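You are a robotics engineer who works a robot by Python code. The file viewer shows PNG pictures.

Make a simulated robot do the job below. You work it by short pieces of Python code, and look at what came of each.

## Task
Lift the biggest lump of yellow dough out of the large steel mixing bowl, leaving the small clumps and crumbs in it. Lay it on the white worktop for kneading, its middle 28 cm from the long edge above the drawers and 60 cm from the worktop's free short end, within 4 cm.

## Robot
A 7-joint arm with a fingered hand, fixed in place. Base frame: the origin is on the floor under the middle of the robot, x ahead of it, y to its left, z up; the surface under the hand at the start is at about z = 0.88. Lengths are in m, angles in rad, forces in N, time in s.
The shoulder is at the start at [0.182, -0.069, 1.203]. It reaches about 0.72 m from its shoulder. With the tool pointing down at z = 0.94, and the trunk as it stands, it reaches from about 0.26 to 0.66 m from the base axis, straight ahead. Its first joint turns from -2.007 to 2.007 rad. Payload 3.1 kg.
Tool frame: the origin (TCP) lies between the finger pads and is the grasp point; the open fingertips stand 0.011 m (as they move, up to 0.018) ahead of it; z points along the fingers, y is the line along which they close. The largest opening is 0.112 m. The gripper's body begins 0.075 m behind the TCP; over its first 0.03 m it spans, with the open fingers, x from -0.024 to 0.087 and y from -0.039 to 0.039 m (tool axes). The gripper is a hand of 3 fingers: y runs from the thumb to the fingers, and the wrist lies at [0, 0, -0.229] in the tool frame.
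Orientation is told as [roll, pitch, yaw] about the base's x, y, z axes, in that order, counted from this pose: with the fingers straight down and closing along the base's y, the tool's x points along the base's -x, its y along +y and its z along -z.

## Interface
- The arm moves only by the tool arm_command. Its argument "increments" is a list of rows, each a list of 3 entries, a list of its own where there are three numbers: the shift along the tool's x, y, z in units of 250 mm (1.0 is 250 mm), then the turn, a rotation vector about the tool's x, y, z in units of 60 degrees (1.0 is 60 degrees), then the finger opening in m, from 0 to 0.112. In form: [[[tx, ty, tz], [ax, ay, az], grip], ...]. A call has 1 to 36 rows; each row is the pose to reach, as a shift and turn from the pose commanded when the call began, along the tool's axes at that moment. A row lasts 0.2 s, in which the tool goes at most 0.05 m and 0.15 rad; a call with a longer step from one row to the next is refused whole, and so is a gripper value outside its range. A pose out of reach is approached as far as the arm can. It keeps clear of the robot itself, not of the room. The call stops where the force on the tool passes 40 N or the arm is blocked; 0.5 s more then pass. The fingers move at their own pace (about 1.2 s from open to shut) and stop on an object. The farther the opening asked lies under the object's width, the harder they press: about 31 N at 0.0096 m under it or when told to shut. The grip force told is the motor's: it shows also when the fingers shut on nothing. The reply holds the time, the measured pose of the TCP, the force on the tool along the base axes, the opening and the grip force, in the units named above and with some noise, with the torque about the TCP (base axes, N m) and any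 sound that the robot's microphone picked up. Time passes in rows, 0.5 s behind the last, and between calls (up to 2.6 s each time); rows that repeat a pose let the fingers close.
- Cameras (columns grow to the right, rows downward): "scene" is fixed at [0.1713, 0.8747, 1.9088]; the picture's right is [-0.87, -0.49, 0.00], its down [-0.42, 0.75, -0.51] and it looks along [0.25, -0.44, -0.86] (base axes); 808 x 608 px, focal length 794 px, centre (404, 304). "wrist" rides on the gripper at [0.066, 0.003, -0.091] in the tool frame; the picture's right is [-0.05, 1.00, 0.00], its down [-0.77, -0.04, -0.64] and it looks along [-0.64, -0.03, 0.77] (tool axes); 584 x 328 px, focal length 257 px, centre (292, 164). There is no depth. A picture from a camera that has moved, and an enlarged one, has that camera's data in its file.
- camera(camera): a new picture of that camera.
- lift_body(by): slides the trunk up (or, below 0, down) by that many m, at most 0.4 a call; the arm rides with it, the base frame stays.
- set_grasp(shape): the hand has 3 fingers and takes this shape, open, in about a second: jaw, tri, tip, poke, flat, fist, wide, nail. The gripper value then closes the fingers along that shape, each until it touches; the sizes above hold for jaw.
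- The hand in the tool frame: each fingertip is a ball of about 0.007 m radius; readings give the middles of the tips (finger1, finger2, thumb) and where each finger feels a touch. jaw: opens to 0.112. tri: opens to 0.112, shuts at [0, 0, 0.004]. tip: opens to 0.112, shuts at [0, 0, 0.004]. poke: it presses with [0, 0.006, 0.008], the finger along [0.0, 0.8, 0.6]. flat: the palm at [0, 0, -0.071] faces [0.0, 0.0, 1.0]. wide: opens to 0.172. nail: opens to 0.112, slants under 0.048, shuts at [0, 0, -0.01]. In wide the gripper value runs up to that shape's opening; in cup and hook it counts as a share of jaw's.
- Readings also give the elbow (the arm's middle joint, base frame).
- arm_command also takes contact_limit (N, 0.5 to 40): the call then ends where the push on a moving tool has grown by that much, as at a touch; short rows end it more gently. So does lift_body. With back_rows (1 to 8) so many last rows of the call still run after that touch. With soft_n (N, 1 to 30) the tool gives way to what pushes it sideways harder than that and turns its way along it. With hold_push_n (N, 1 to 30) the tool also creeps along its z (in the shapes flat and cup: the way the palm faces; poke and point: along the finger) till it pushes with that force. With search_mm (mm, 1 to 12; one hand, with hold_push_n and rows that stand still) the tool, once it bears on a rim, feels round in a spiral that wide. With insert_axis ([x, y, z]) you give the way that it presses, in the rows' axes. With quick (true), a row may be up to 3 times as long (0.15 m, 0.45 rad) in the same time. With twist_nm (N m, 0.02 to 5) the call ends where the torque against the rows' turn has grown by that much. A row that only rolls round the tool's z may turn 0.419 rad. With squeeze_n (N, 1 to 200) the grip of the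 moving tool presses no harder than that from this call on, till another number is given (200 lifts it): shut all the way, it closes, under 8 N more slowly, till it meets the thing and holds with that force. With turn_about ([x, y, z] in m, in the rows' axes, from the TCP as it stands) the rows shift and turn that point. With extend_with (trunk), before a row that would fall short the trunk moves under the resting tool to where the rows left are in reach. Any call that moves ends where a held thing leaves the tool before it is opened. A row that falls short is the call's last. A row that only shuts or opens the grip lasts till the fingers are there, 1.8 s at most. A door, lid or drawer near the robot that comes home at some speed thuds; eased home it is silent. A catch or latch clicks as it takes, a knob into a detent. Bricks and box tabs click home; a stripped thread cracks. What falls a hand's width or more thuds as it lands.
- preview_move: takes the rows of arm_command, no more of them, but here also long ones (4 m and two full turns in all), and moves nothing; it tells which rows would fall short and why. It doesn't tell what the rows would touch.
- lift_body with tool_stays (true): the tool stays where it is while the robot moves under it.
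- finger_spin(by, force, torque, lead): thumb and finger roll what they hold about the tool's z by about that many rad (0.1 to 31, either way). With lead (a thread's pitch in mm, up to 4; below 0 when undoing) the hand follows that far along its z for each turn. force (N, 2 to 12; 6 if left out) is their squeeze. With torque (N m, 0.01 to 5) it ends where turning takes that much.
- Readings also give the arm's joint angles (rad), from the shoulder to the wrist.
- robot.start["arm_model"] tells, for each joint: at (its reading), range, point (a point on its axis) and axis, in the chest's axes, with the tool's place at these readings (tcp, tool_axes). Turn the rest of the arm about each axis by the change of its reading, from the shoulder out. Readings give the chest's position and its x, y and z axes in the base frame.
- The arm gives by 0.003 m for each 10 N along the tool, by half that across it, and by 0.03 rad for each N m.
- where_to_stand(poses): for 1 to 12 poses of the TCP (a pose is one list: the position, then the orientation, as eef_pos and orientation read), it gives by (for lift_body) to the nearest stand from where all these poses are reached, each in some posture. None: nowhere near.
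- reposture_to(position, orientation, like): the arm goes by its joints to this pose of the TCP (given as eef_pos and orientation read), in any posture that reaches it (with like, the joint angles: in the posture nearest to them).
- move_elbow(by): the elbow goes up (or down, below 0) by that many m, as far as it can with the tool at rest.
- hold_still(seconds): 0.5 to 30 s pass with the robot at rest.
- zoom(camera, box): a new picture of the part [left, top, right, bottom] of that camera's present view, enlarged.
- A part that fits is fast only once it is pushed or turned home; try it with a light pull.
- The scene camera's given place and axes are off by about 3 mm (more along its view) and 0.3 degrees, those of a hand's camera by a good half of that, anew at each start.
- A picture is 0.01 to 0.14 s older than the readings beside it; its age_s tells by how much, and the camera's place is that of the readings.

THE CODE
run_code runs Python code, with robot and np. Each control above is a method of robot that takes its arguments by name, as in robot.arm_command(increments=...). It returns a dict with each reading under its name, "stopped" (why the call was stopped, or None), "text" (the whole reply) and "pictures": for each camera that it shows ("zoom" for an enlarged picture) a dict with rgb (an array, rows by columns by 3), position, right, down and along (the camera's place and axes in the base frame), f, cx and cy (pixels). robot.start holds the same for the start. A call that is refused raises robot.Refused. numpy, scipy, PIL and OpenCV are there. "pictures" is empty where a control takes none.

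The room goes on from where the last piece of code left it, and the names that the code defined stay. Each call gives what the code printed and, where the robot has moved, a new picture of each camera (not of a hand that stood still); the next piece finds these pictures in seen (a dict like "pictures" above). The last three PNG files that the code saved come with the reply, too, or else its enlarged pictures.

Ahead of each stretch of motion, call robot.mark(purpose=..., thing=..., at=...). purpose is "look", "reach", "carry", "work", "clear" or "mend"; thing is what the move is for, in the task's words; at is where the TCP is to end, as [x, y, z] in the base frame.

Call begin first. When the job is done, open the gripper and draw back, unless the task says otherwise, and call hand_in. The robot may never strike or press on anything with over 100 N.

Request:
begin()

```text
The code runs in /workdir/runs/start0.
clock: 0.0
eef_pos: [0.3893, 0.0828, 1.1874]
orientation: [0.0, 0.001, -0.001]
ft_force: [0.4, -0.1, 0.0]
ft_torque: [0.0, 0.01, -0.02]
grip_width: 0.1118
grip_force: 0.0
shape: jaw
fingertips: [[0.0099, 0.0619, 0.0046], [-0.01, 0.062, 0.0058], [0.0005, -0.0639, 0.0041]]
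joint angles: [0.513, -1.141, -0.017, 1.92, 0.0, 1.239, -0.942]
elbow: [0.2079, -0.0515, 1.4593]
trunk travel left (down, up): [-0.8, 0.19]
chest position: [0.0009, 0.0016, 1.2227]
chest axes: [[1.0, 0.0, -0.001], [0.0, 1.0, -0.0008], [0.001, 0.0008, 1.0]]
at 0 s; pictures: scene, wrist
```

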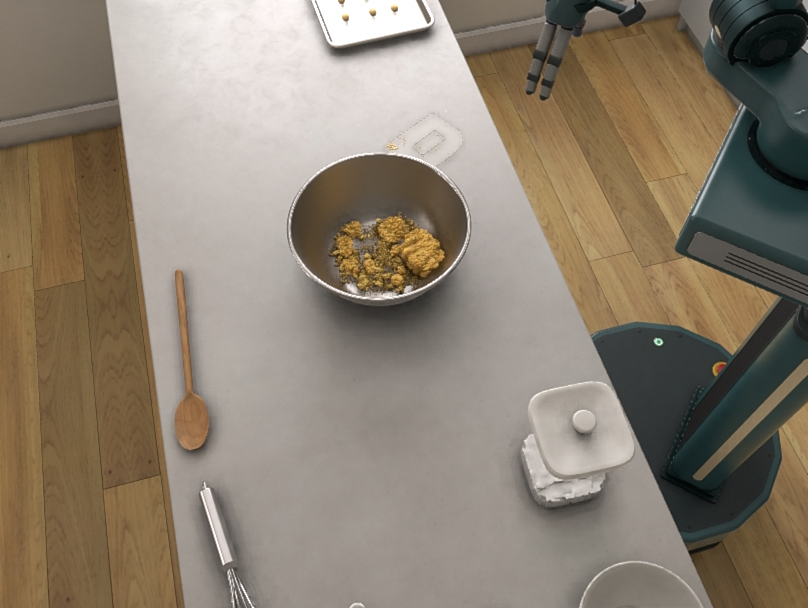

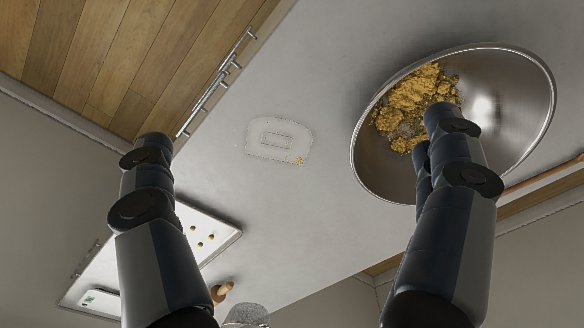

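```python
import numpy as np
from PIL import Image
s=robot.start
for k,v in s.items():
    if k!='pictures': print(k,v)
for k,p in s['pictures'].items():
    print(k,{a:b for a,b in p.items() if a!='rgb'})
z=robot.zoom(camera='scene',box=[270,130,490,320])
print({a:b for a,b in z['pictures']['zoom'].items() if a!='rgb'})
z2=robot.zoom(camera='wrist',box=[340,30,570,220])
```

```text
stopped None
text clock: 0.0
eef_pos: [0.3893, 0.0828, 1.1874]
orientation: [0.0, 0.001, -0.001]
ft_force: [0.4, -0.1, 0.0]
ft_torque: [0.0, 0.01, -0.02]
grip_width: 0.1118
grip_force: 0.0
shape: jaw
fingertips: [[0.0099, 0.0619, 0.0046], [-0.01, 0.062, 0.0058], [0.0005, -0.0639, 0.0041]]
joint angles: [0.513, -1.141, -0.017, 1.92, 0.0, 1.239, -0.942]
elbow: [0.2079, -0.0515, 1.4593]
trunk travel left (down, up): [-0.8, 0.19]
chest position: [0.0009, 0.0016, 1.2227]
chest axes: [[1.0, 0.0, -0.001], [0.0, 1.0, -0.0008], [0.001, 0.0008, 1.0]]
clock 0.0
eef_pos [0.3893, 0.0828, 1.1874]
orientation [0.0, 0.001, -0.001]
ft_force [0.4, -0.1, 0.0]
ft_torque [0.0, 0.01, -0.02]
grip_width 0.1118
grip_force 0.0
shape jaw
fingertips [[0.0099, 0.0619, 0.0046], [-0.01, 0.062, 0.0058], [0.0005, -0.0639, 0.0041]]
joint angles [0.513, -1.141, -0.017, 1.92, 0.0, 1.239, -0.942]
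elbow [0.2079, -0.0515, 1.4593]
trunk travel left (down, up) [-0.8, 0.19]
chest position [0.0009, 0.0016, 1.2227]
chest axes [[1.0, 0.0, -0.001], [0.0, 1.0, -0.0008], [0.001, 0.0008, 1.0]]
arm_model {'at': [0.51278, -1.14092, -0.01763, 1.91969, 0.0, 1.23953, -0.94248], 'range': [[-1.95477, 1.95477], [-2.35619, 2.35619], [-0.31416, 2.70526], [0.03491, 2.56563], [-2.86234, 2.86234], [-2.00713, 2.00713], [-3.00197, 3.00197]], 'point': [[0.0589, -0.0009, -0.0998], [0.1808, -0.0697, -0.0198], [0.1808, -0.0697, 0.0002], [0.2042, -0.0527, 0.2363], [0.2686, -0.0059, 0.2444], [0.3869, 0.08, 0.1944], [0.3869, 0.08, 0.1244]], 'axis': [[0.001, 0.0008, -1.0], [0.001, 0.0008, -1.0], [-0.5877, 0.8091, 0.0001], [-0.5877, 0.8091, 0.0001], [0.7655, 0.556, -0.3239], [-0.5877, 0.8091, 0.0], [0.001, 0.0008, -1.0]], 'slides': [False, False, False, False, False, False, False], 'tcp': [0.3871, 0.0802, -0.0344], 'tool_axes': [[-1.0, 0.0001, -0.001], [0.0, 1.0, 0.0008], [0.001, 0.0008, -1.0]]}
scene {'position': array([0.1713, 0.8747, 1.9088]), 'right': array([-0.8704, -0.4924,  0.    ]), 'down': array([-0.4248,  0.7508, -0.5058]), 'along': array([ 0.2491, -0.4403, -0.8626]), 'f': 793.5, 'cx': 404.0, 'cy': 304.0, 'age_s': 0.071}
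wrist {'position': array([0.3222, 0.0862, 1.2787]), 'right': array([ 4.700e-02,  9.989e-01, -5.000e-04]), 'down': array([ 0.7713, -0.036 ,  0.6355]), 'along': array([ 0.6347, -0.0303, -0.7722]), 'f': 256.6, 'cx': 292.0, 'cy': 164.0, 'age_s': 0.041}
{'position': array([0.1713, 0.8747, 1.9088]), 'right': array([-0.8704, -0.4924,  0.    ]), 'down': array([-0.4248,  0.7508, -0.5058]), 'along': array([ 0.2491, -0.4403, -0.8626]), 'f': 2539.3, 'cx': 480.8, 'cy': 556.8, 'age_s': 0.071}
at 0 s; pictures: 002_zoom.png, 003_zoom.png
```

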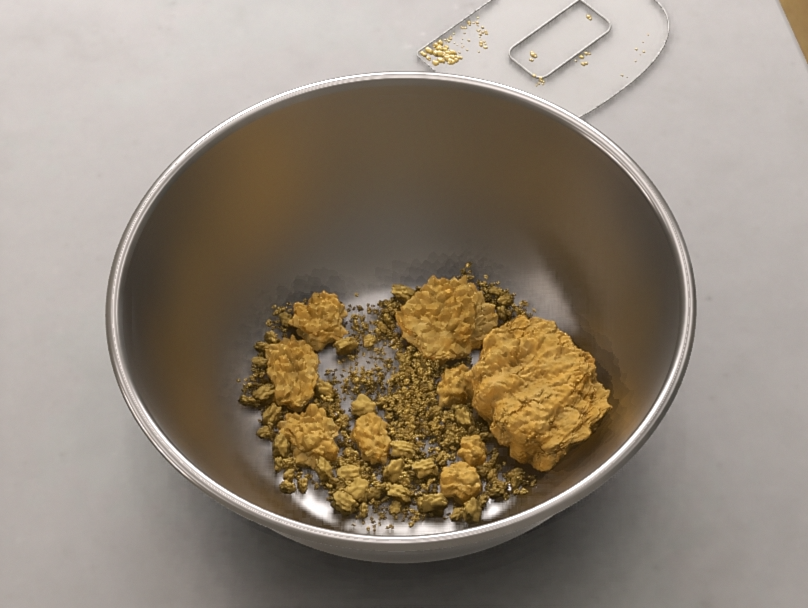

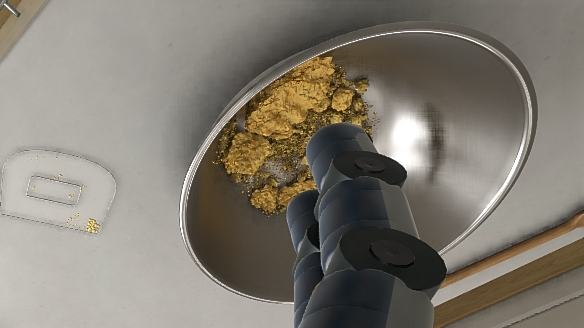

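```python
def ray(p,u,v):
    d=np.array(p['along'])+(u-p['cx'])/p['f']*np.array(p['right'])+(v-p['cy'])/p['f']*np.array(p['down'])
    return np.array(p['position']),d/np.linalg.norm(d)
def onz(p,u,v,z=0.88):
    o,d=ray(p,u,v); return o+d*(z-o[2])/d[2]
def proj(p,X):
    X=np.array(X)-np.array(p['position']); 
    z=X@np.array(p['along'])
    return np.stack([p['cx']+p['f']*(X@np.array(p['right']))/z,p['cy']+p['f']*(X@np.array(p['down']))/z],-1)
def tri(obs):
    A=np.zeros((3,3));b=np.zeros(3)
    for p,u,v in obs:
        o,d=ray(p,u,v);M=np.eye(3)-np.outer(d,d);A+=M;b+=M@o
    X=np.linalg.solve(A,b)
    return X,[np.round(proj(p,X)-[u,v],1) for p,u,v in obs]
S=s['pictures']['scene'];W=s['pictures']['wrist']
for uv in [(440,0),(467,62),(592,335),(690,552),(106,0),(120,125),(150,350),(182,607),(0,607),(404,607),(807,607),(392,147)]:
    print(uv,onz(S,*uv).round(3))
for uv in [(298,0),(175,155),(60,305),(365,272),(490,190),(584,152),(300,161)]:
    print('w',uv,onz(W,*uv).round(3))
print(tri([(S,392,147),(W,300,161)]))
Image.fromarray(S['rgb']).resize((1616,1216),Image.LANCZOS).save('s.png')
Image.fromarray(W['rgb']).resize((1752,984),Image.LANCZOS).save('w.png')
```

```text
(440, 0) [ 0.744 -0.279  0.88 ]
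(467, 62) [ 0.621 -0.154  0.88 ]
(592, 335) [0.202 0.26  0.88 ]
(690, 552) [-0.028  0.489  0.88 ]
(106, 0) [1.308 0.039 0.88 ]
(120, 125) [1.074 0.279 0.88 ]
(150, 350) [0.752 0.599 0.88 ]
(182, 607) [0.493 0.859 0.88 ]
(0, 607) [0.688 0.969 0.88 ]
(404, 607) [0.256 0.725 0.88 ]
(807, 607) [-0.175  0.481  0.88 ]
(392, 147) [0.639 0.09  0.88 ]
w (298, 0) [0.371 0.092 0.88 ]
w (175, 155) [ 0.616 -0.157  0.88 ]
w (60, 305) [ 1.281 -0.813  0.88 ]
w (365, 272) [1.09  0.275 0.88 ]
w (490, 190) [0.744 0.501 0.88 ]
w (584, 152) [0.646 0.637 0.88 ]
w (300, 161) [0.643 0.087 0.88 ]
(array([0.64130967, 0.08757909, 0.87872242]), [array([-0.6, -1.2]), array([ 0.3, -1.1])])
at 0 s; pictures: s.png, w.png
```

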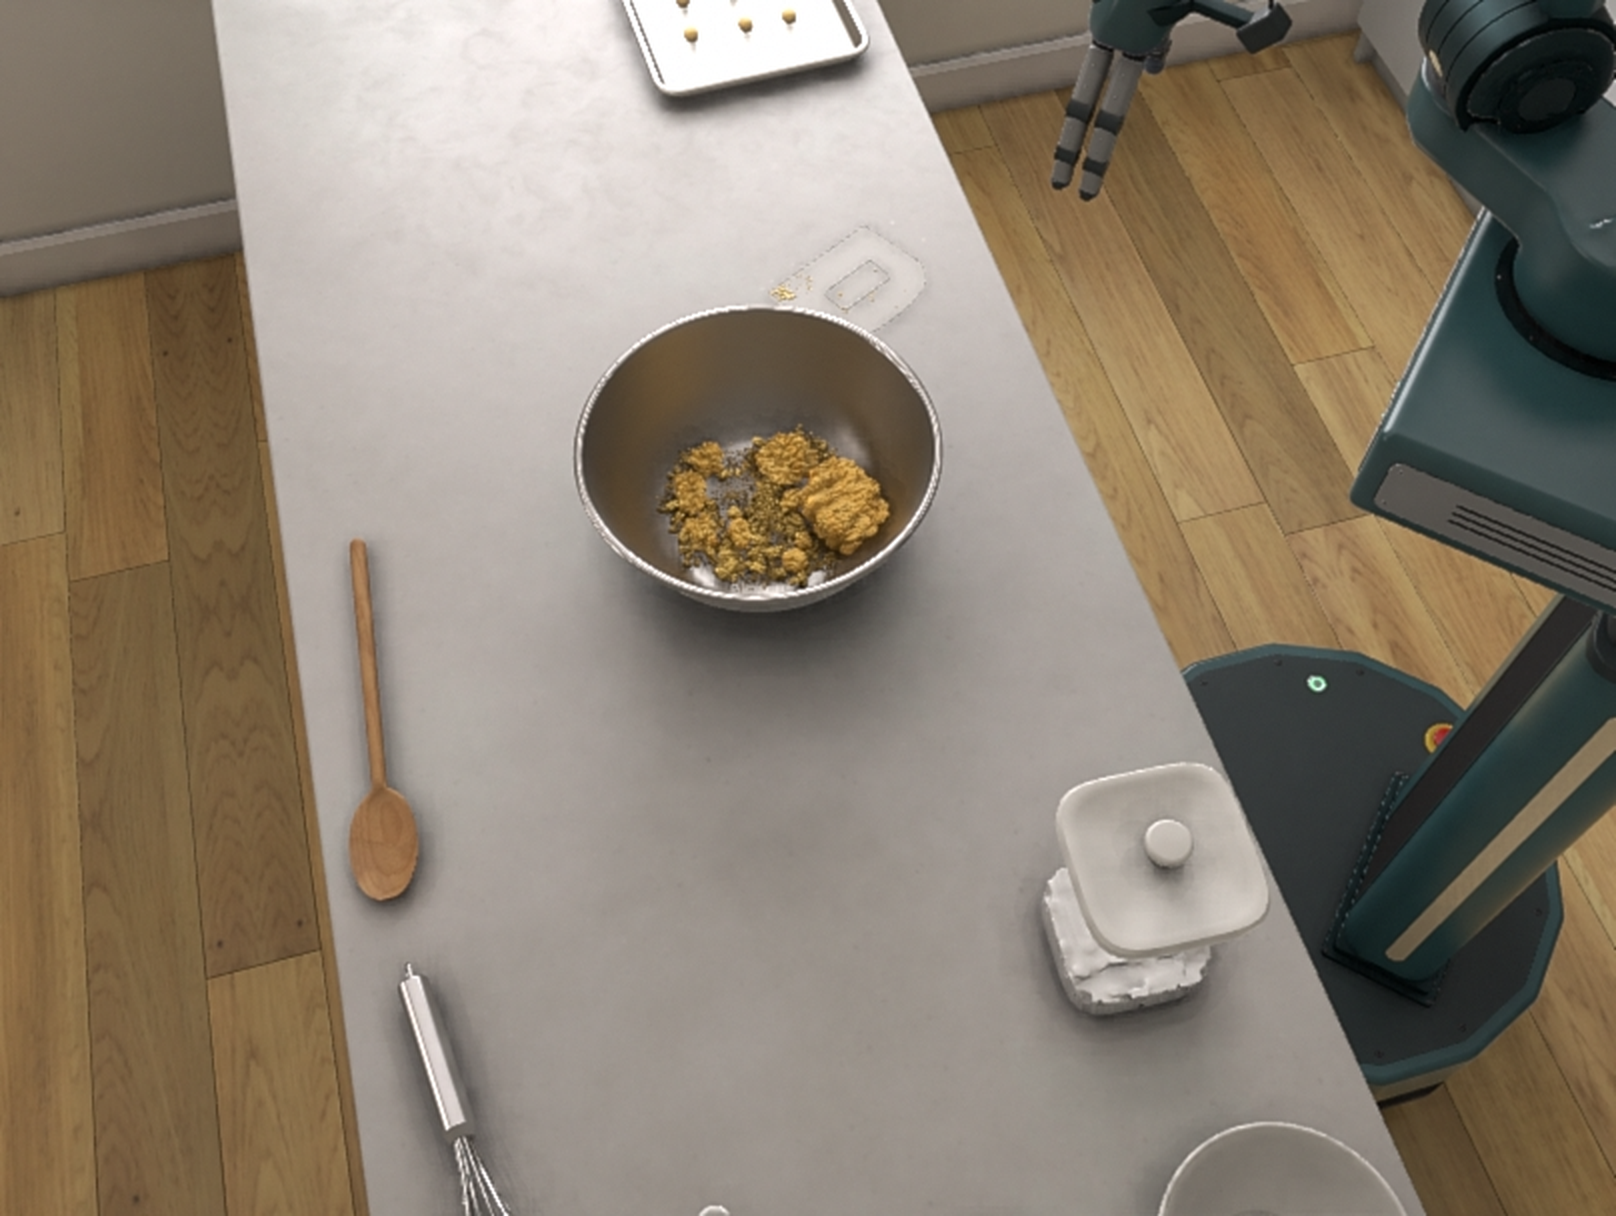

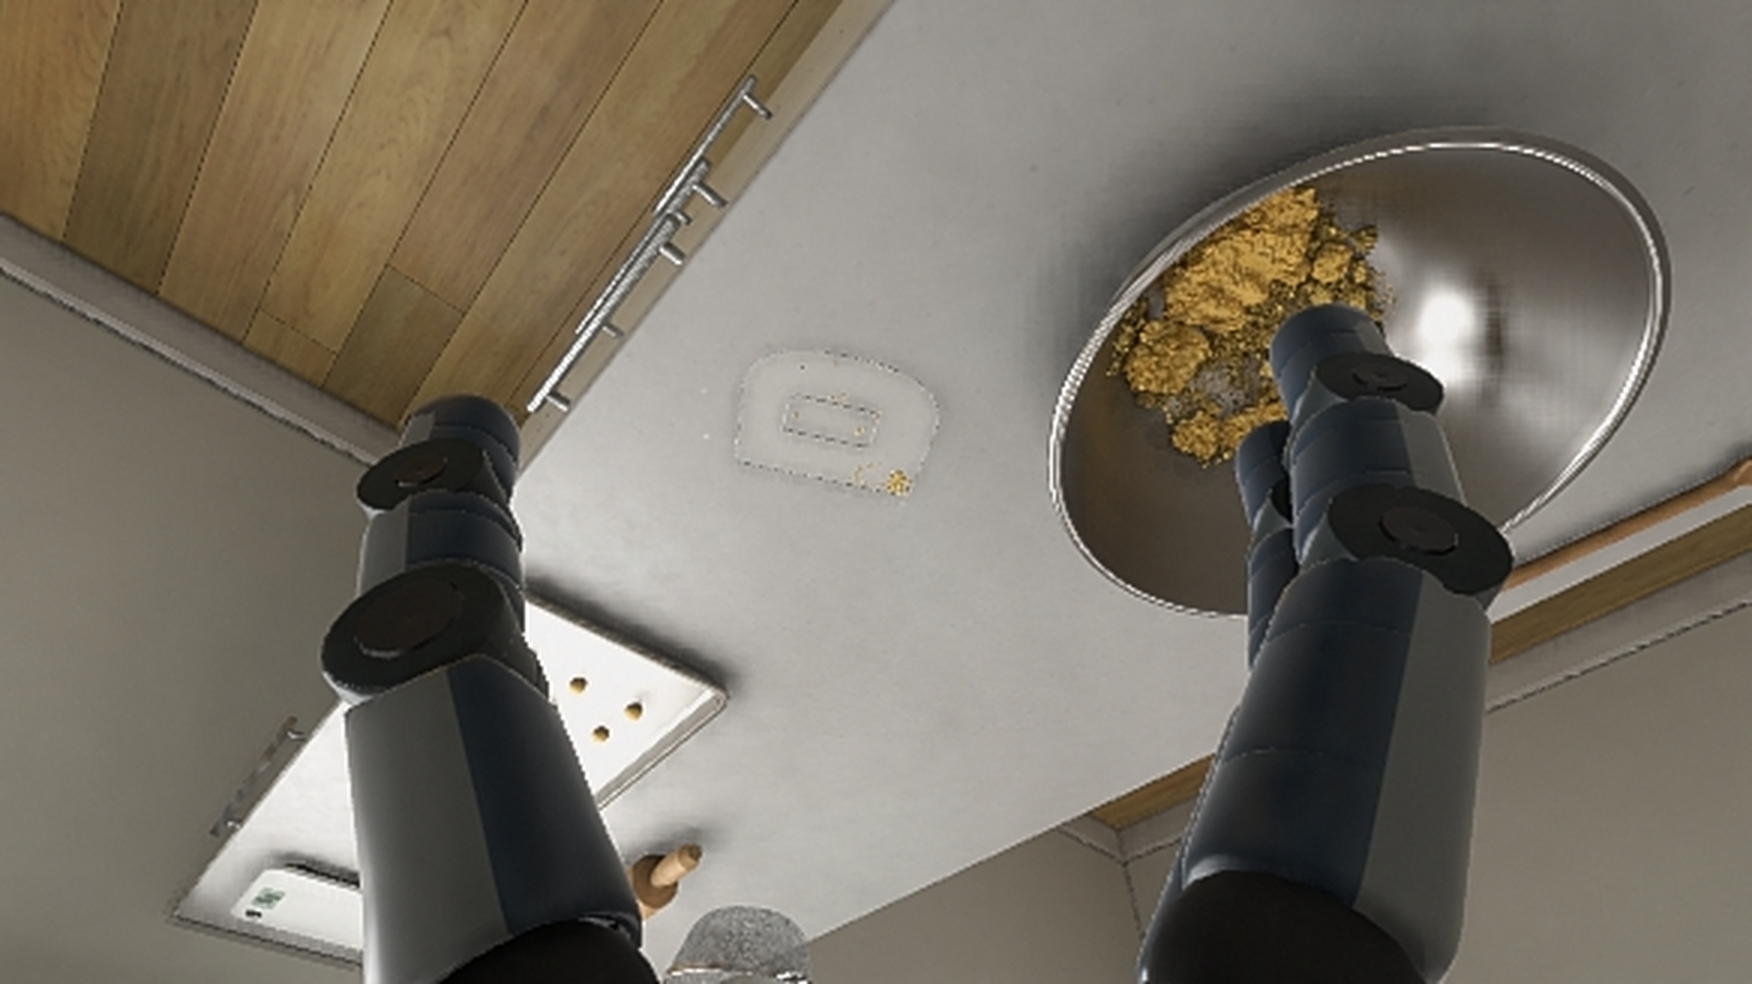

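```python
Z1=z['pictures']['zoom'];Z2=z2['pictures']['zoom']
from scipy.optimize import least_squares
rs=[(107,310),(404,72),(695,305),(404,543),(180,158),(620,148),(160,443),(640,440),(250,513),(560,508),(290,92),(520,92)]
rw=[(180,225),(205,155),(275,80),(410,30),(480,40),(531,110),(505,188),(250,298),(200,272)]
def res(x):
    r=[]
    for p,pts in((Z1,rs),(Z2,rw)):
        for uv in pts:
            P=onz(p,*uv,x[2]); r.append(np.hypot(P[0]-x[0],P[1]-x[1])-x[3])
    return r
f=least_squares(res,[0.5,0.3,1.0,0.13]);print(f.x,np.round(f.fun,4))
for uv in [(470,56),(650,20),(0,150),(120,122)]:
    print('skirt',onz(S,*uv,0).round(3))
a=robot.zoom(camera='scene',box=[370,200,470,290])['pictures']['zoom']
b=robot.zoom(camera='wrist',box=[360,50,470,160])['pictures']['zoom']
ZA,ZB=a,b
```

```text
[0.54308816 0.2950543  0.97431684 0.13200394] [-0.0007 -0.0015  0.0034  0.0008 -0.0028  0.0013 -0.001   0.0025  0.0007
  0.004  -0.0027 -0.001   0.0031 -0.0047 -0.0043 -0.0027 -0.0015 -0.0006
 -0.0011  0.0035  0.0054]
skirt [ 1.01  -1.065  0.   ]
skirt [ 0.539 -1.538  0.   ]
skirt [2.106 0.037 0.   ]
skirt [ 1.854 -0.241  0.   ]
at 0 s; pictures: 004_zoom.png, 005_zoom.png
```

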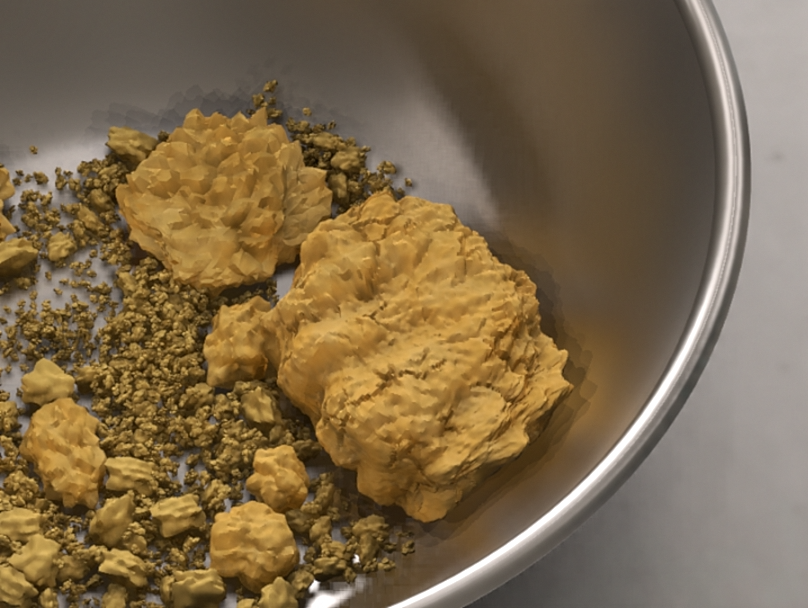

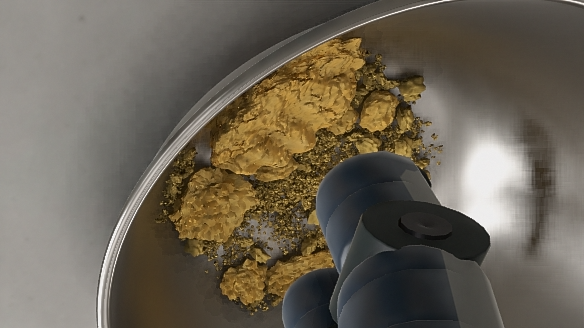

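```python
import cv2
def ortho(p,x0,x1,y0,y1,z,res=0.0004,grid=0.02):
    # image: right = +x, up = +y
    xs=np.arange(x0,x1,res);ys=np.arange(y1,y0,-res)
    X,Y=np.meshgrid(xs,ys);P=np.stack([X,Y,np.full_like(X,z)],-1)
    uv=proj(p,P).astype(np.float32)
    im=cv2.remap(np.ascontiguousarray(p['rgb']),uv[...,0]-0.5,uv[...,1]-0.5,cv2.INTER_CUBIC)
    dep=(P-np.array(p['position']))@np.array(p['along'])
    im[dep<=0]=0
    if grid:
        for g in np.arange(np.ceil(x0/grid)*grid,x1,grid):
            c=int(round((g-x0)/res));cv2.line(im,(c,0),(c,8),(0,255,255),1);cv2.putText(im,'%.2f'%g,(c-14,20),0,0.35,(0,255,255),1)
            for h in np.arange(np.ceil(y0/grid)*grid,y1,grid):
                r=int(round((y1-h)/res));cv2.circle(im,(c,r),1,(0,255,255),-1)
        for h in np.arange(np.ceil(y0/grid)*grid,y1,grid):
            r=int(round((y1-h)/res));cv2.putText(im,'%.2f'%h,(0,r+4),0,0.35,(0,255,255),1)
    return im
o1=ortho(Z1,0.40,0.69,0.15,0.44,0.90);o2=ortho(Z2,0.40,0.69,0.15,0.44,0.90)
Image.fromarray(np.hstack([o1,o2])).save('o.png')
print(tri([(ZA,253,543),(ZB,379,110)]))
print(tri([(ZA,225,200),(ZB,215,205)]))
print(tri([(ZA,430,520),(ZB,358,42)]))
print(tri([(Z1,318,320),(ZB,245,283)]))
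```

```text
(array([0.49707199, 0.32023288, 0.88494845]), [array([-3.8, -3.7]), array([ 0.5, -2.3])])
(array([0.54888552, 0.24274968, 0.88800449]), [array([-3.9, -4.7]), array([ 0.5, -2.4])])
(array([0.46220038, 0.2970405 , 0.88705453]), [array([4.5, 3. ]), array([-0.6,  2.7])])
(array([0.60570435, 0.2730227 , 0.88592451]), [array([-2.7, -3.7]), array([ 0.9, -3.5])])
at 0 s; pictures: o.png
```

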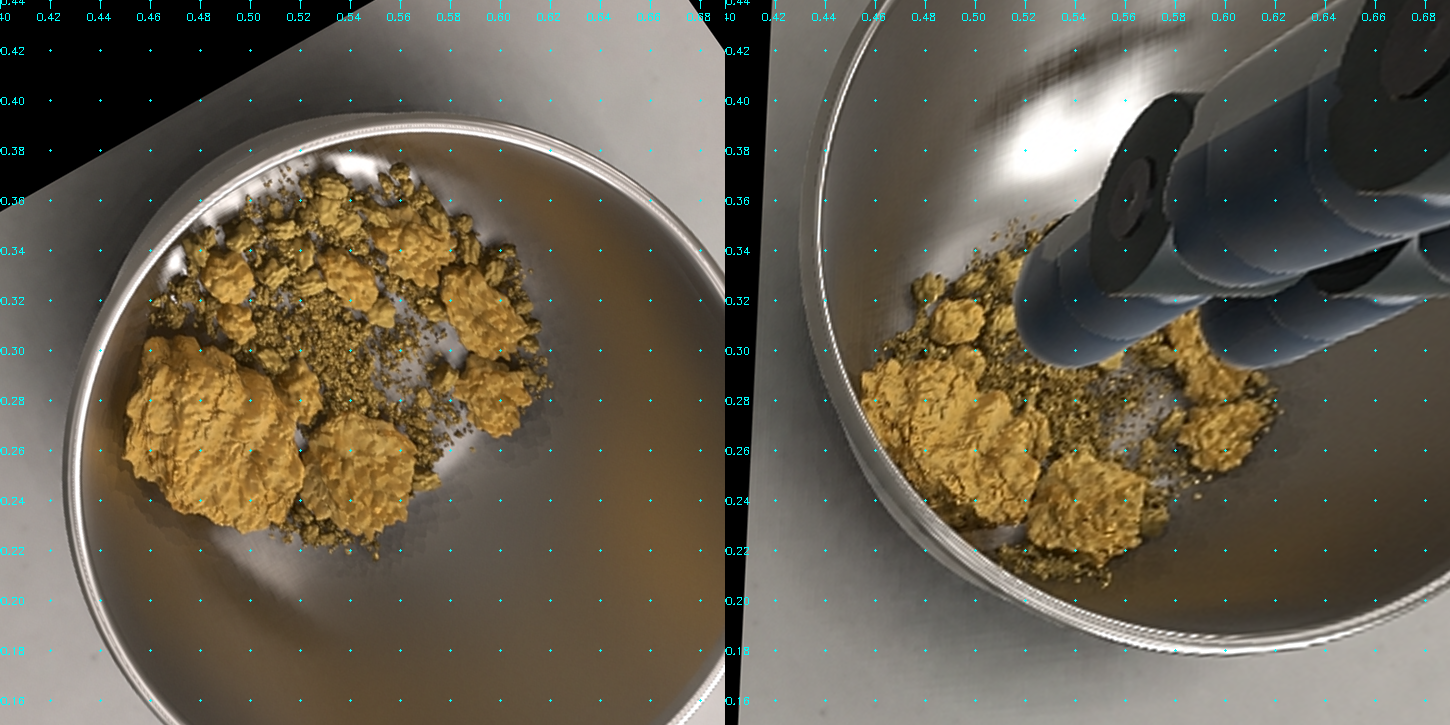

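```python
def draw(p,pts,col=(255,0,0),im=None,sc=2,closed=True):
    if im is None: im=cv2.resize(p['rgb'],None,fx=sc,fy=sc,interpolation=cv2.INTER_CUBIC)
    uv=(proj(p,pts)*sc*16-8).astype(np.int32)
    cv2.polylines(im,[uv.reshape(-1,1,2)],closed,col,1,cv2.LINE_AA,4)
    return im
th=np.linspace(0,2*np.pi,200)
def circ(cx,cy,z,r): return np.stack([cx+r*np.cos(th),cy+r*np.sin(th),np.full_like(th,z)],-1)
im=draw(Z1,circ(*f.x));Image.fromarray(im).save('a.png')
im=draw(Z2,circ(*f.x),sc=3);Image.fromarray(im).save('b.png')
# long edges from the scene picture
g=S['rgb'].astype(float); sat=g[...,0]-g[...,2]
near=[];far=[]
for v in list(range(70,325,10)):
    u0=int(467+(v-62)*(592-467)/(335-62)); seg=sat[v,u0-8:u0+9]; d=np.diff(seg); k=np.argmax(d)
    near.append(onz(S,u0-8+k+1,v+0.5))
for v in list(range(135,600,15)):
    u0=int(120+(v-125)*(182-120)/(607-125)); seg=sat[v,u0-8:u0+9]; d=-np.diff(seg); k=np.argmax(d)
    far.append(onz(S,u0-8+k+1,v+0.5))
for nm,E in(('near',near),('far',far)):
    E=np.array(E);c=np.polyfit(E[:,0],E[:,1],1);print(nm,c,np.degrees(np.arctan(c[0])),np.std(np.polyval(c,E[:,0])-E[:,1]))
```

```text
near [-0.99696033  0.46517596] -44.91278748480489 0.0006924557019148364
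far [-0.99932982  1.34810942] -44.980794251463976 0.0007182507387200369
at 0 s; pictures: a.png, b.png
```

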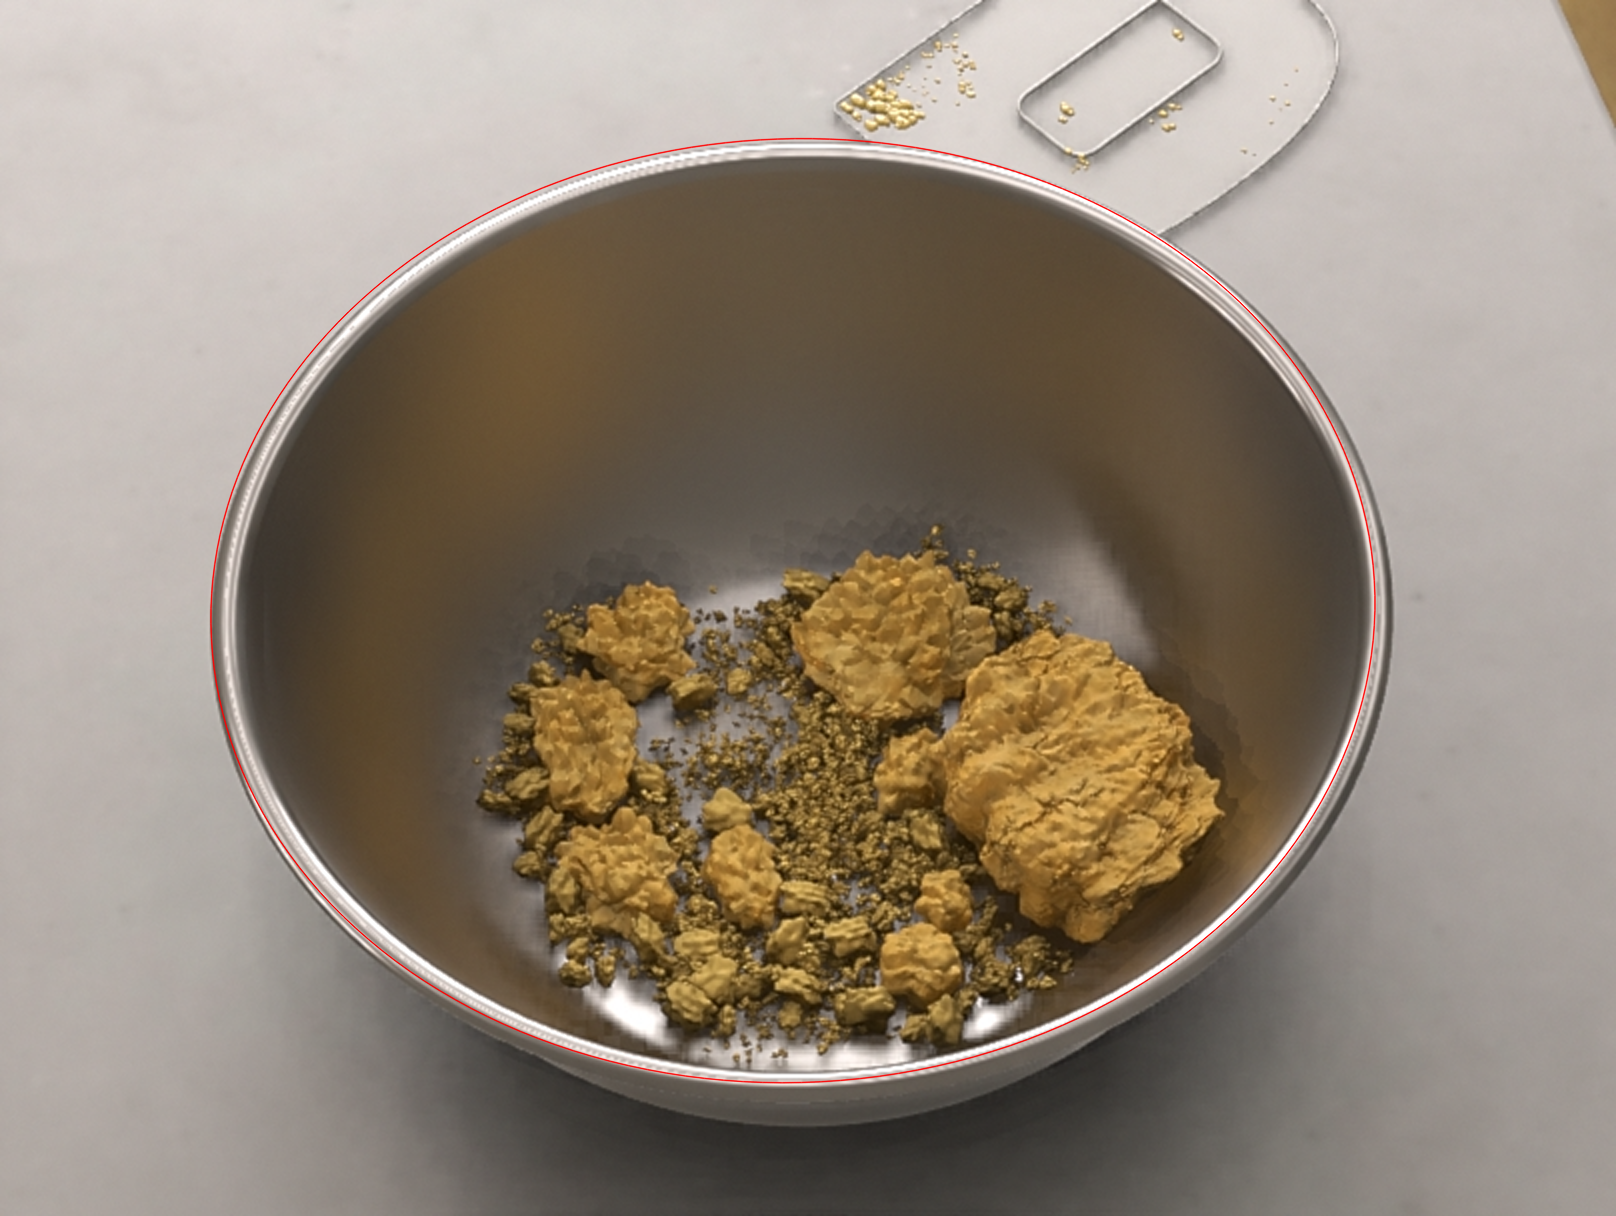

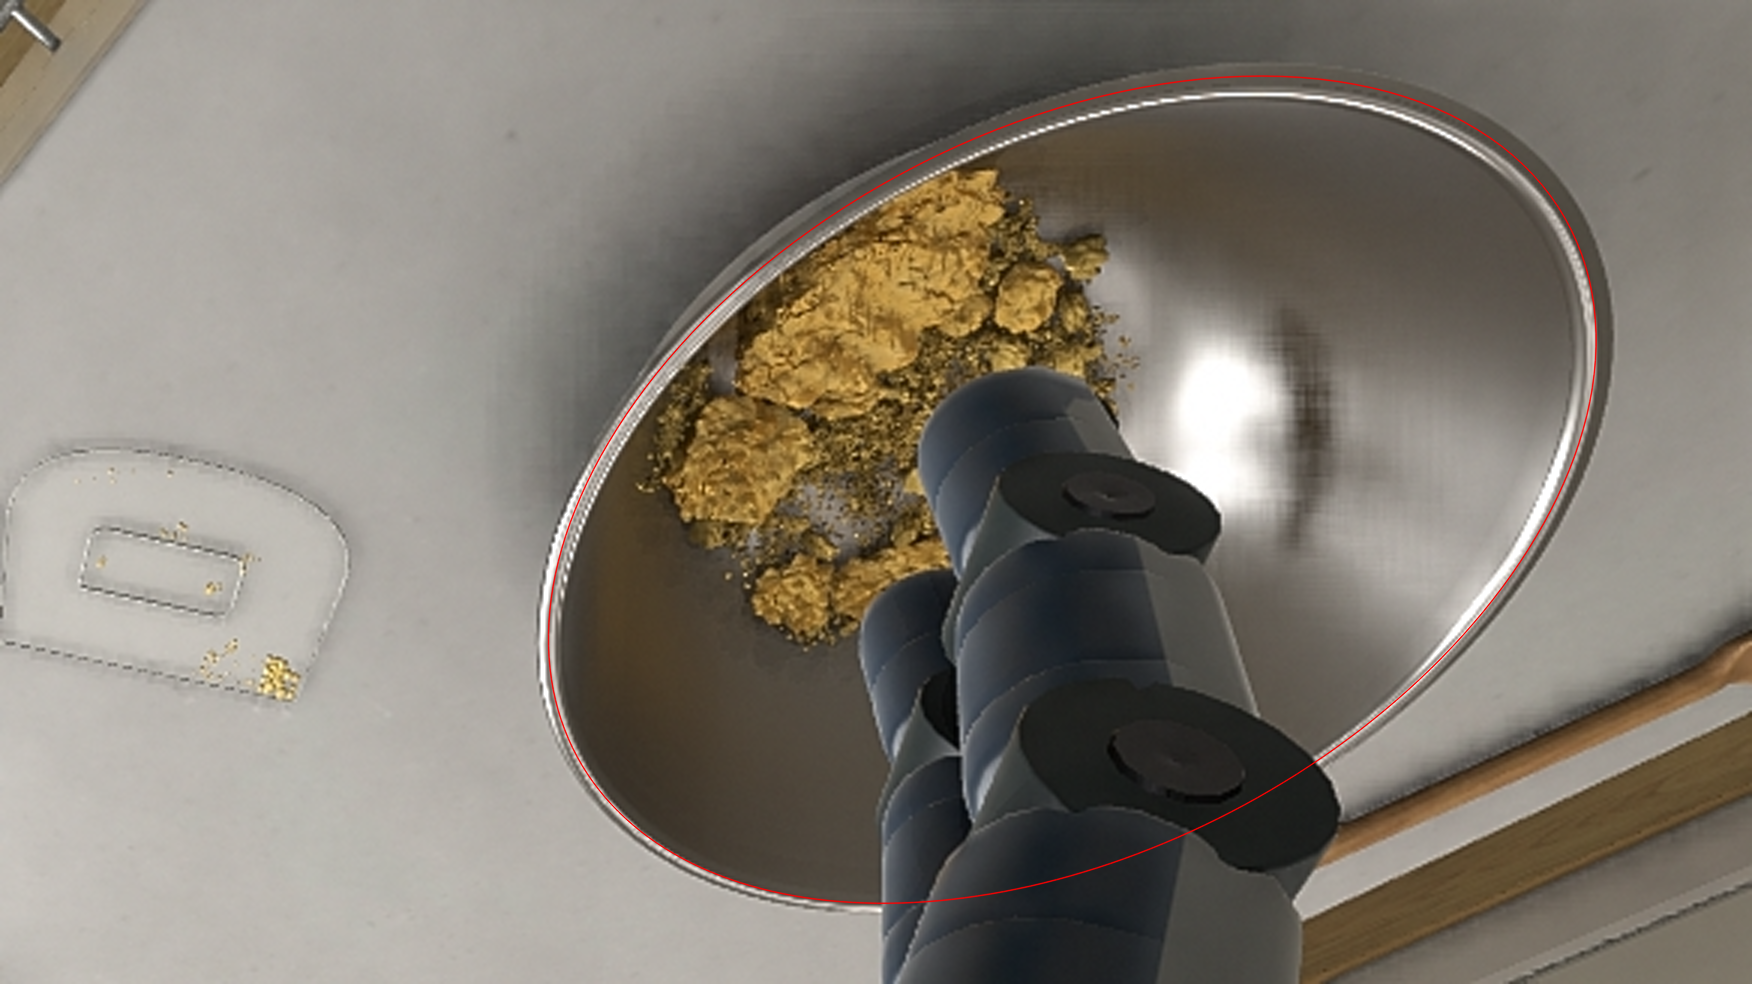

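```python
rows=[]
for zz in (0.89,0.905,0.92):
    rows.append(np.vstack([ortho(ZA,0.43,0.56,0.21,0.34,zz,res=0.00025),ortho(ZB,0.43,0.56,0.21,0.34,zz,res=0.00025)]))
Image.fromarray(np.hstack(rows)).save('o.png')
ZC=robot.zoom(camera='wrist',box=[380,55,450,120])['pictures']['zoom']
Image.fromarray(ZC['rgb']).resize((1752,984),Image.LANCZOS).save('b.png')
```

```text
at 0 s; pictures: o.png, b.png
```

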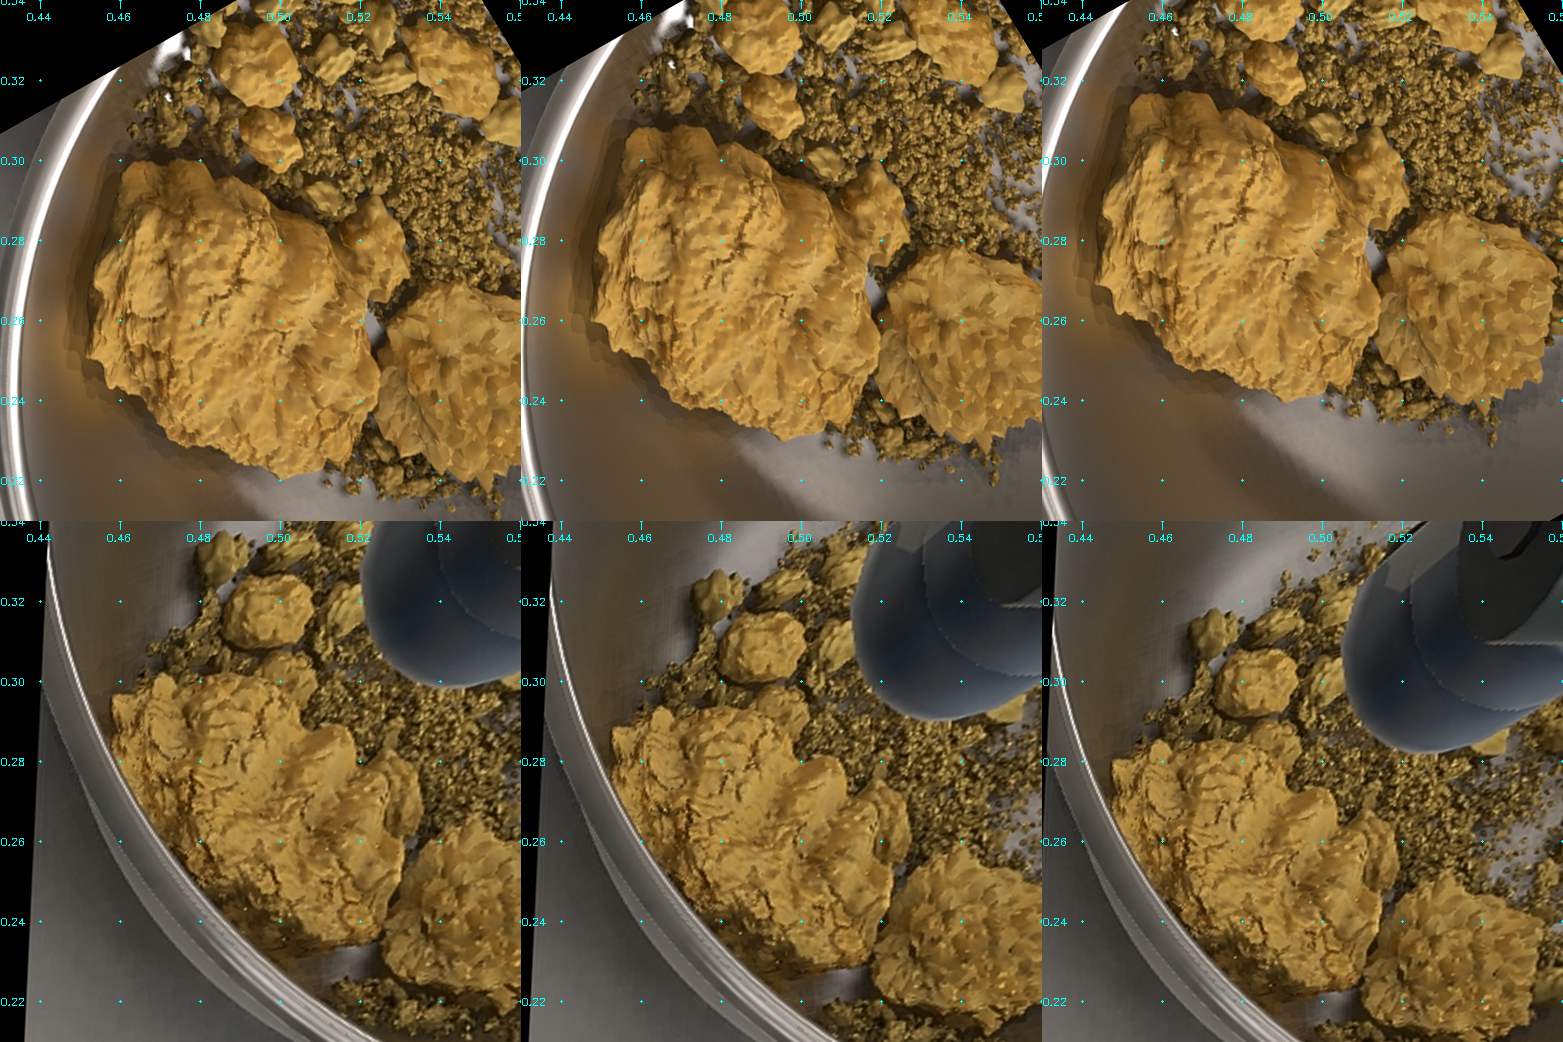

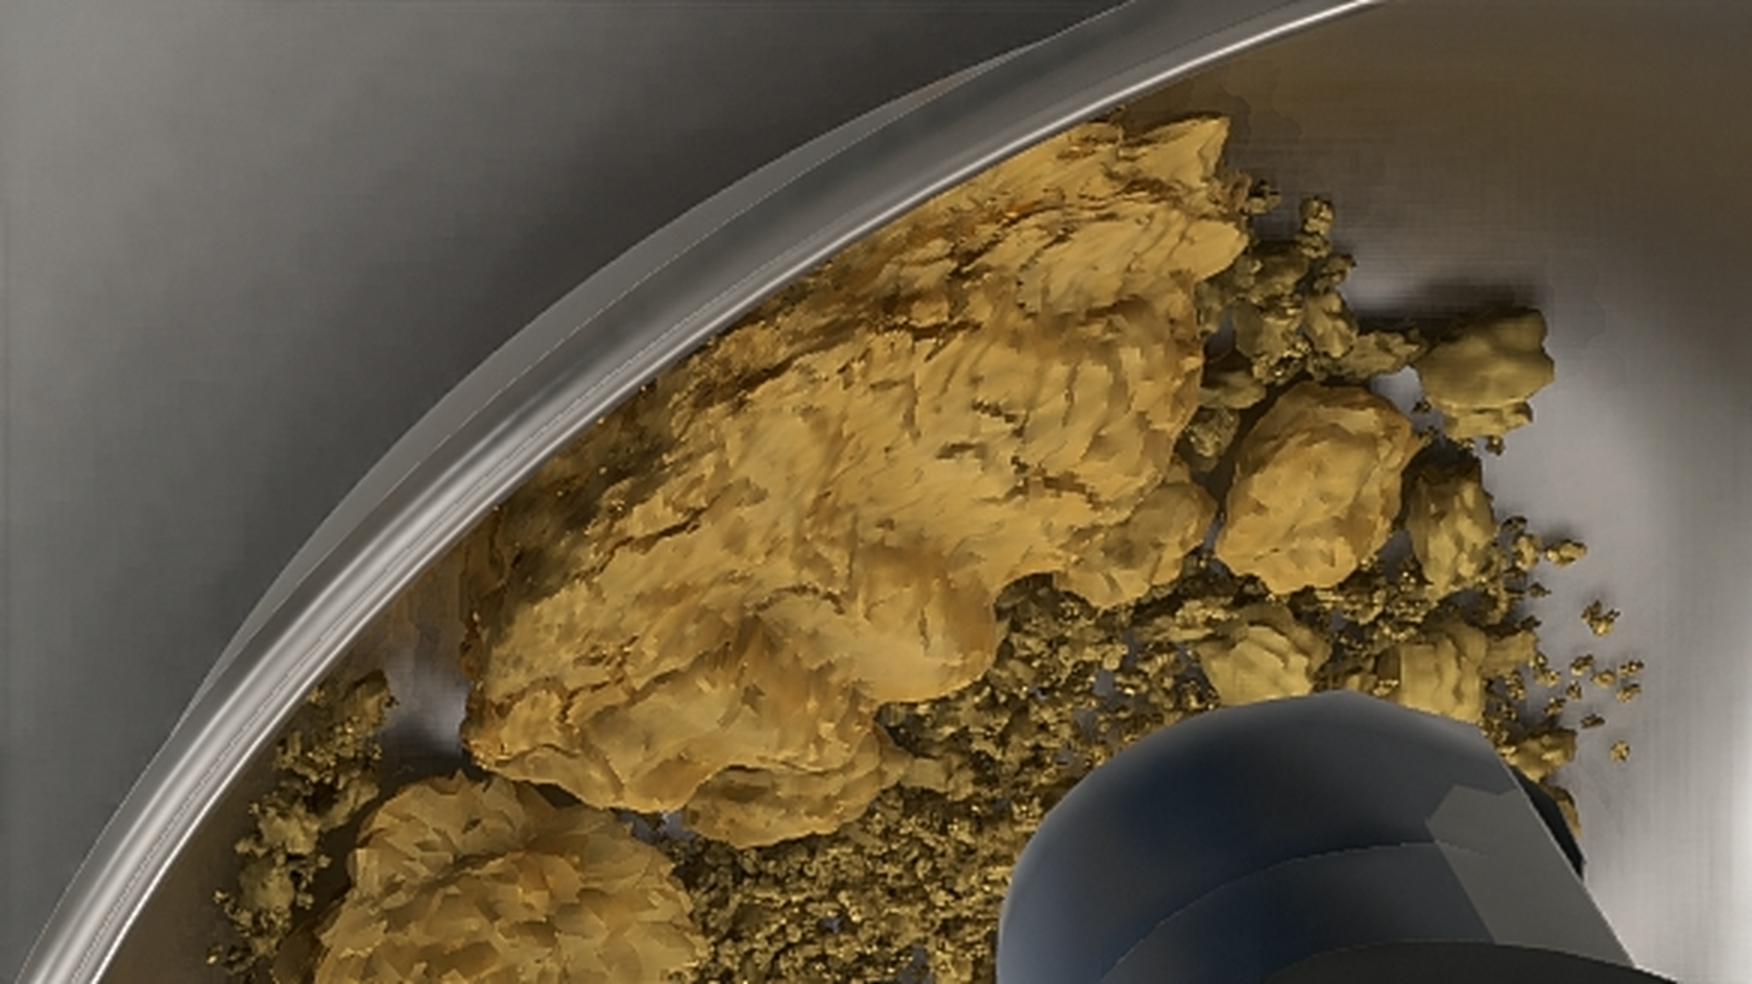

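```python
from scipy.spatial.transform import Rotation as Rot, Slerp
R0=np.diag([-1.,1,-1])
def RM(rpy): return Rot.from_euler('xyz',rpy).as_matrix()@R0
def RD(r,p,y): return RM(np.radians([r,p,y]))
cur={'p':np.array(s['eef_pos']),'R':RM(s['orientation']),'g':0.112}
def rows_for(poses):
    out=[]
    for p,R,g in poses:
        t=cur['R'].T@(np.array(p)-cur['p'])/0.25
        a=Rot.from_matrix(cur['R'].T@R).as_rotvec()/np.radians(60)
        out.append([t.tolist(),a.tolist(),float(g)])
    return out
def ease(n):
    u=np.arange(1,n+1)/n
    return 0.35*u+0.65*(u*u*(3-2*u))
def line(p,R,g,n):
    sl=Slerp([0,1],Rot.from_matrix([cur['R'],R]))
    return [(cur['p']+(np.array(p)-cur['p'])*e,sl(min(e,1)).as_matrix(),cur['g']+(g-cur['g'])*min(e,1)) for e in ease(n)]
def go(poses,**kw):
    r=robot.arm_command(increments=rows_for(poses),**kw)
    if r['stopped']:
        cur['p']=np.array(r['eef_pos']);cur['R']=RM(r['orientation'])
    else:
        cur['p']=np.array(poses[-1][0]);cur['R']=poses[-1][1]
    cur['g']=poses[-1][2]
    print(r['text']);return r
Rg=RD(0,18,30)
hov=[0.491,0.266,1.02]
P=line(hov,Rg,0.102,9)
print(robot.preview_move(increments=rows_for(P+[([0.491,0.266,0.89],Rg,0.102)]))['text'])
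```

```text
every row is in reach
fingertips at the last pose, as now bent (base frame): [[0.45, 0.313, 0.889], [0.466, 0.322, 0.883], [0.521, 0.209, 0.887]]
at 0 s; pictures: scene, wrist
```

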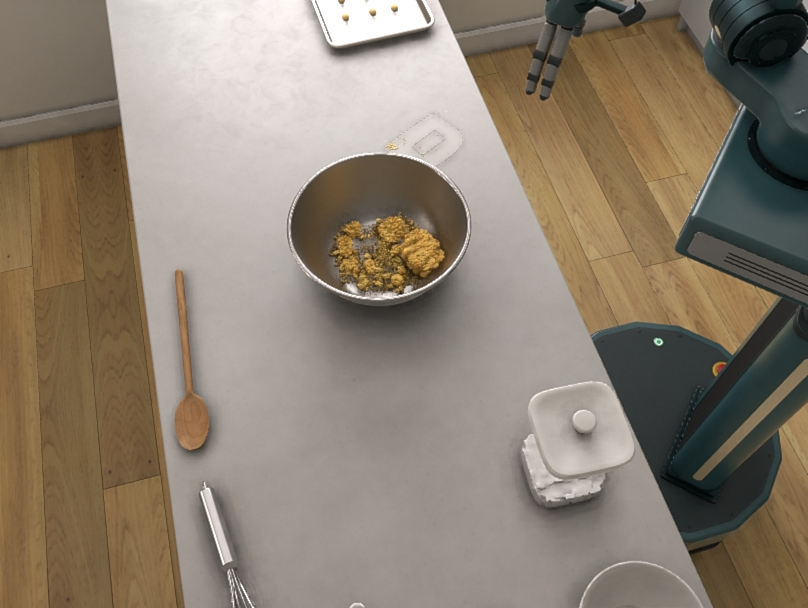

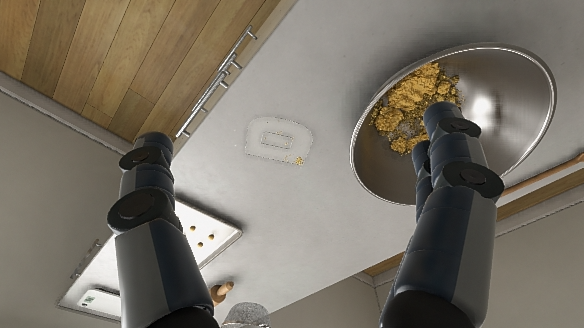

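```python
robot.mark(purpose='reach',thing='biggest lump of yellow dough',at=hov)
r=go(P)
W1=r['pictures']['wrist'];S1=r['pictures']['scene']
c=proj(W1,[0.488,0.266,0.89]);print(c)
W1z=robot.zoom(camera='wrist',box=[int(c[0]-110),max(0,int(c[1]-62)),int(c[0]+110),max(0,int(c[1]-62))+124])['pictures']['zoom']
Image.fromarray(W1z['rgb']).resize((1752,984),Image.LANCZOS).save('b.png')
```

```text
clock: 3.0
eef_pos: [0.49, 0.2647, 1.0203]
orientation: [-0.003, 0.313, 0.524]
ft_force: [0.2, -0.6, -0.8]
ft_torque: [0.02, 0.05, -0.01]
grip_width: 0.102
grip_force: 0.1
shape: jaw
fingertips: [[0.0096, 0.0576, 0.0046], [-0.0103, 0.0581, 0.004], [0.0002, -0.0595, 0.0032]]
joint angles: [-0.148, -0.522, 1.098, 0.887, 0.044, 1.464, -1.436]
elbow: [0.3768, 0.1614, 1.2997]
joints allow a turn about the tool's z of: [4.538, -1.571]
trunk travel left (down, up): [-0.8, 0.19]
chest position: [0.0022, 0.0025, 1.2222]
chest axes: [[1.0, 0.0, -0.0019], [0.0, 1.0, -0.0024], [0.0019, 0.0024, 1.0]]
Traceback (most recent call last):
  File "code8", line 3, in <module>
    W1=r['pictures']['wrist'];S1=r['pictures']['scene']
       ~~~~~~~~~~~~~^^^^^^^^^
KeyError: 'wrist'
at 3 s; pictures: scene, wrist
```

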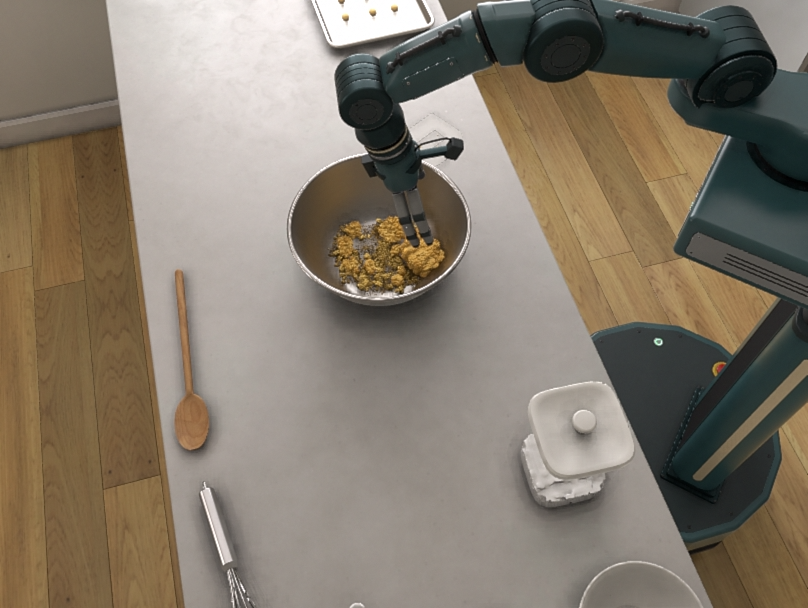

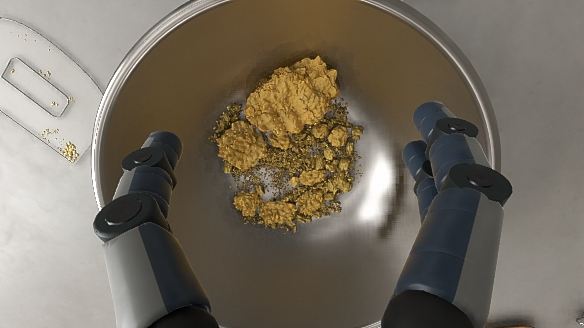

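```python
W1=seen['wrist'];S1=seen['scene']
W1z=robot.zoom(camera='wrist',box=[190,45,400,163])['pictures']['zoom']
Image.fromarray(W1z['rgb']).resize((1752,984),Image.LANCZOS).save('b.png')
o=[ortho(W1z,0.43,0.57,0.195,0.335,0.893,res=0.00025),ortho(ZA,0.43,0.57,0.195,0.335,0.893,res=0.00025),ortho(ZC,0.43,0.57,0.195,0.335,0.893,res=0.00025)]
Image.fromarray(np.hstack(o)).save('o.png')
print({a:b for a,b in W1z.items() if a!='rgb'})
print(tri([(S,392,147),(W,300,161),(W1,70,152)]))
```

```text
{'position': array([0.4579, 0.251 , 1.1282]), 'right': array([-0.4608,  0.8874, -0.0159]), 'down': array([0.8226, 0.4337, 0.3677]), 'along': array([ 0.3331,  0.1563, -0.9298]), 'f': 713.3, 'cx': 283.7, 'cy': 330.8, 'age_s': 0.017}
(array([0.64009137, 0.08710068, 0.88137102]), [array([ 0.1, -2.2]), array([ 0.1, -0.7]), array([3.3, 0.4])])
at 3 s; pictures: b.png, o.png
```

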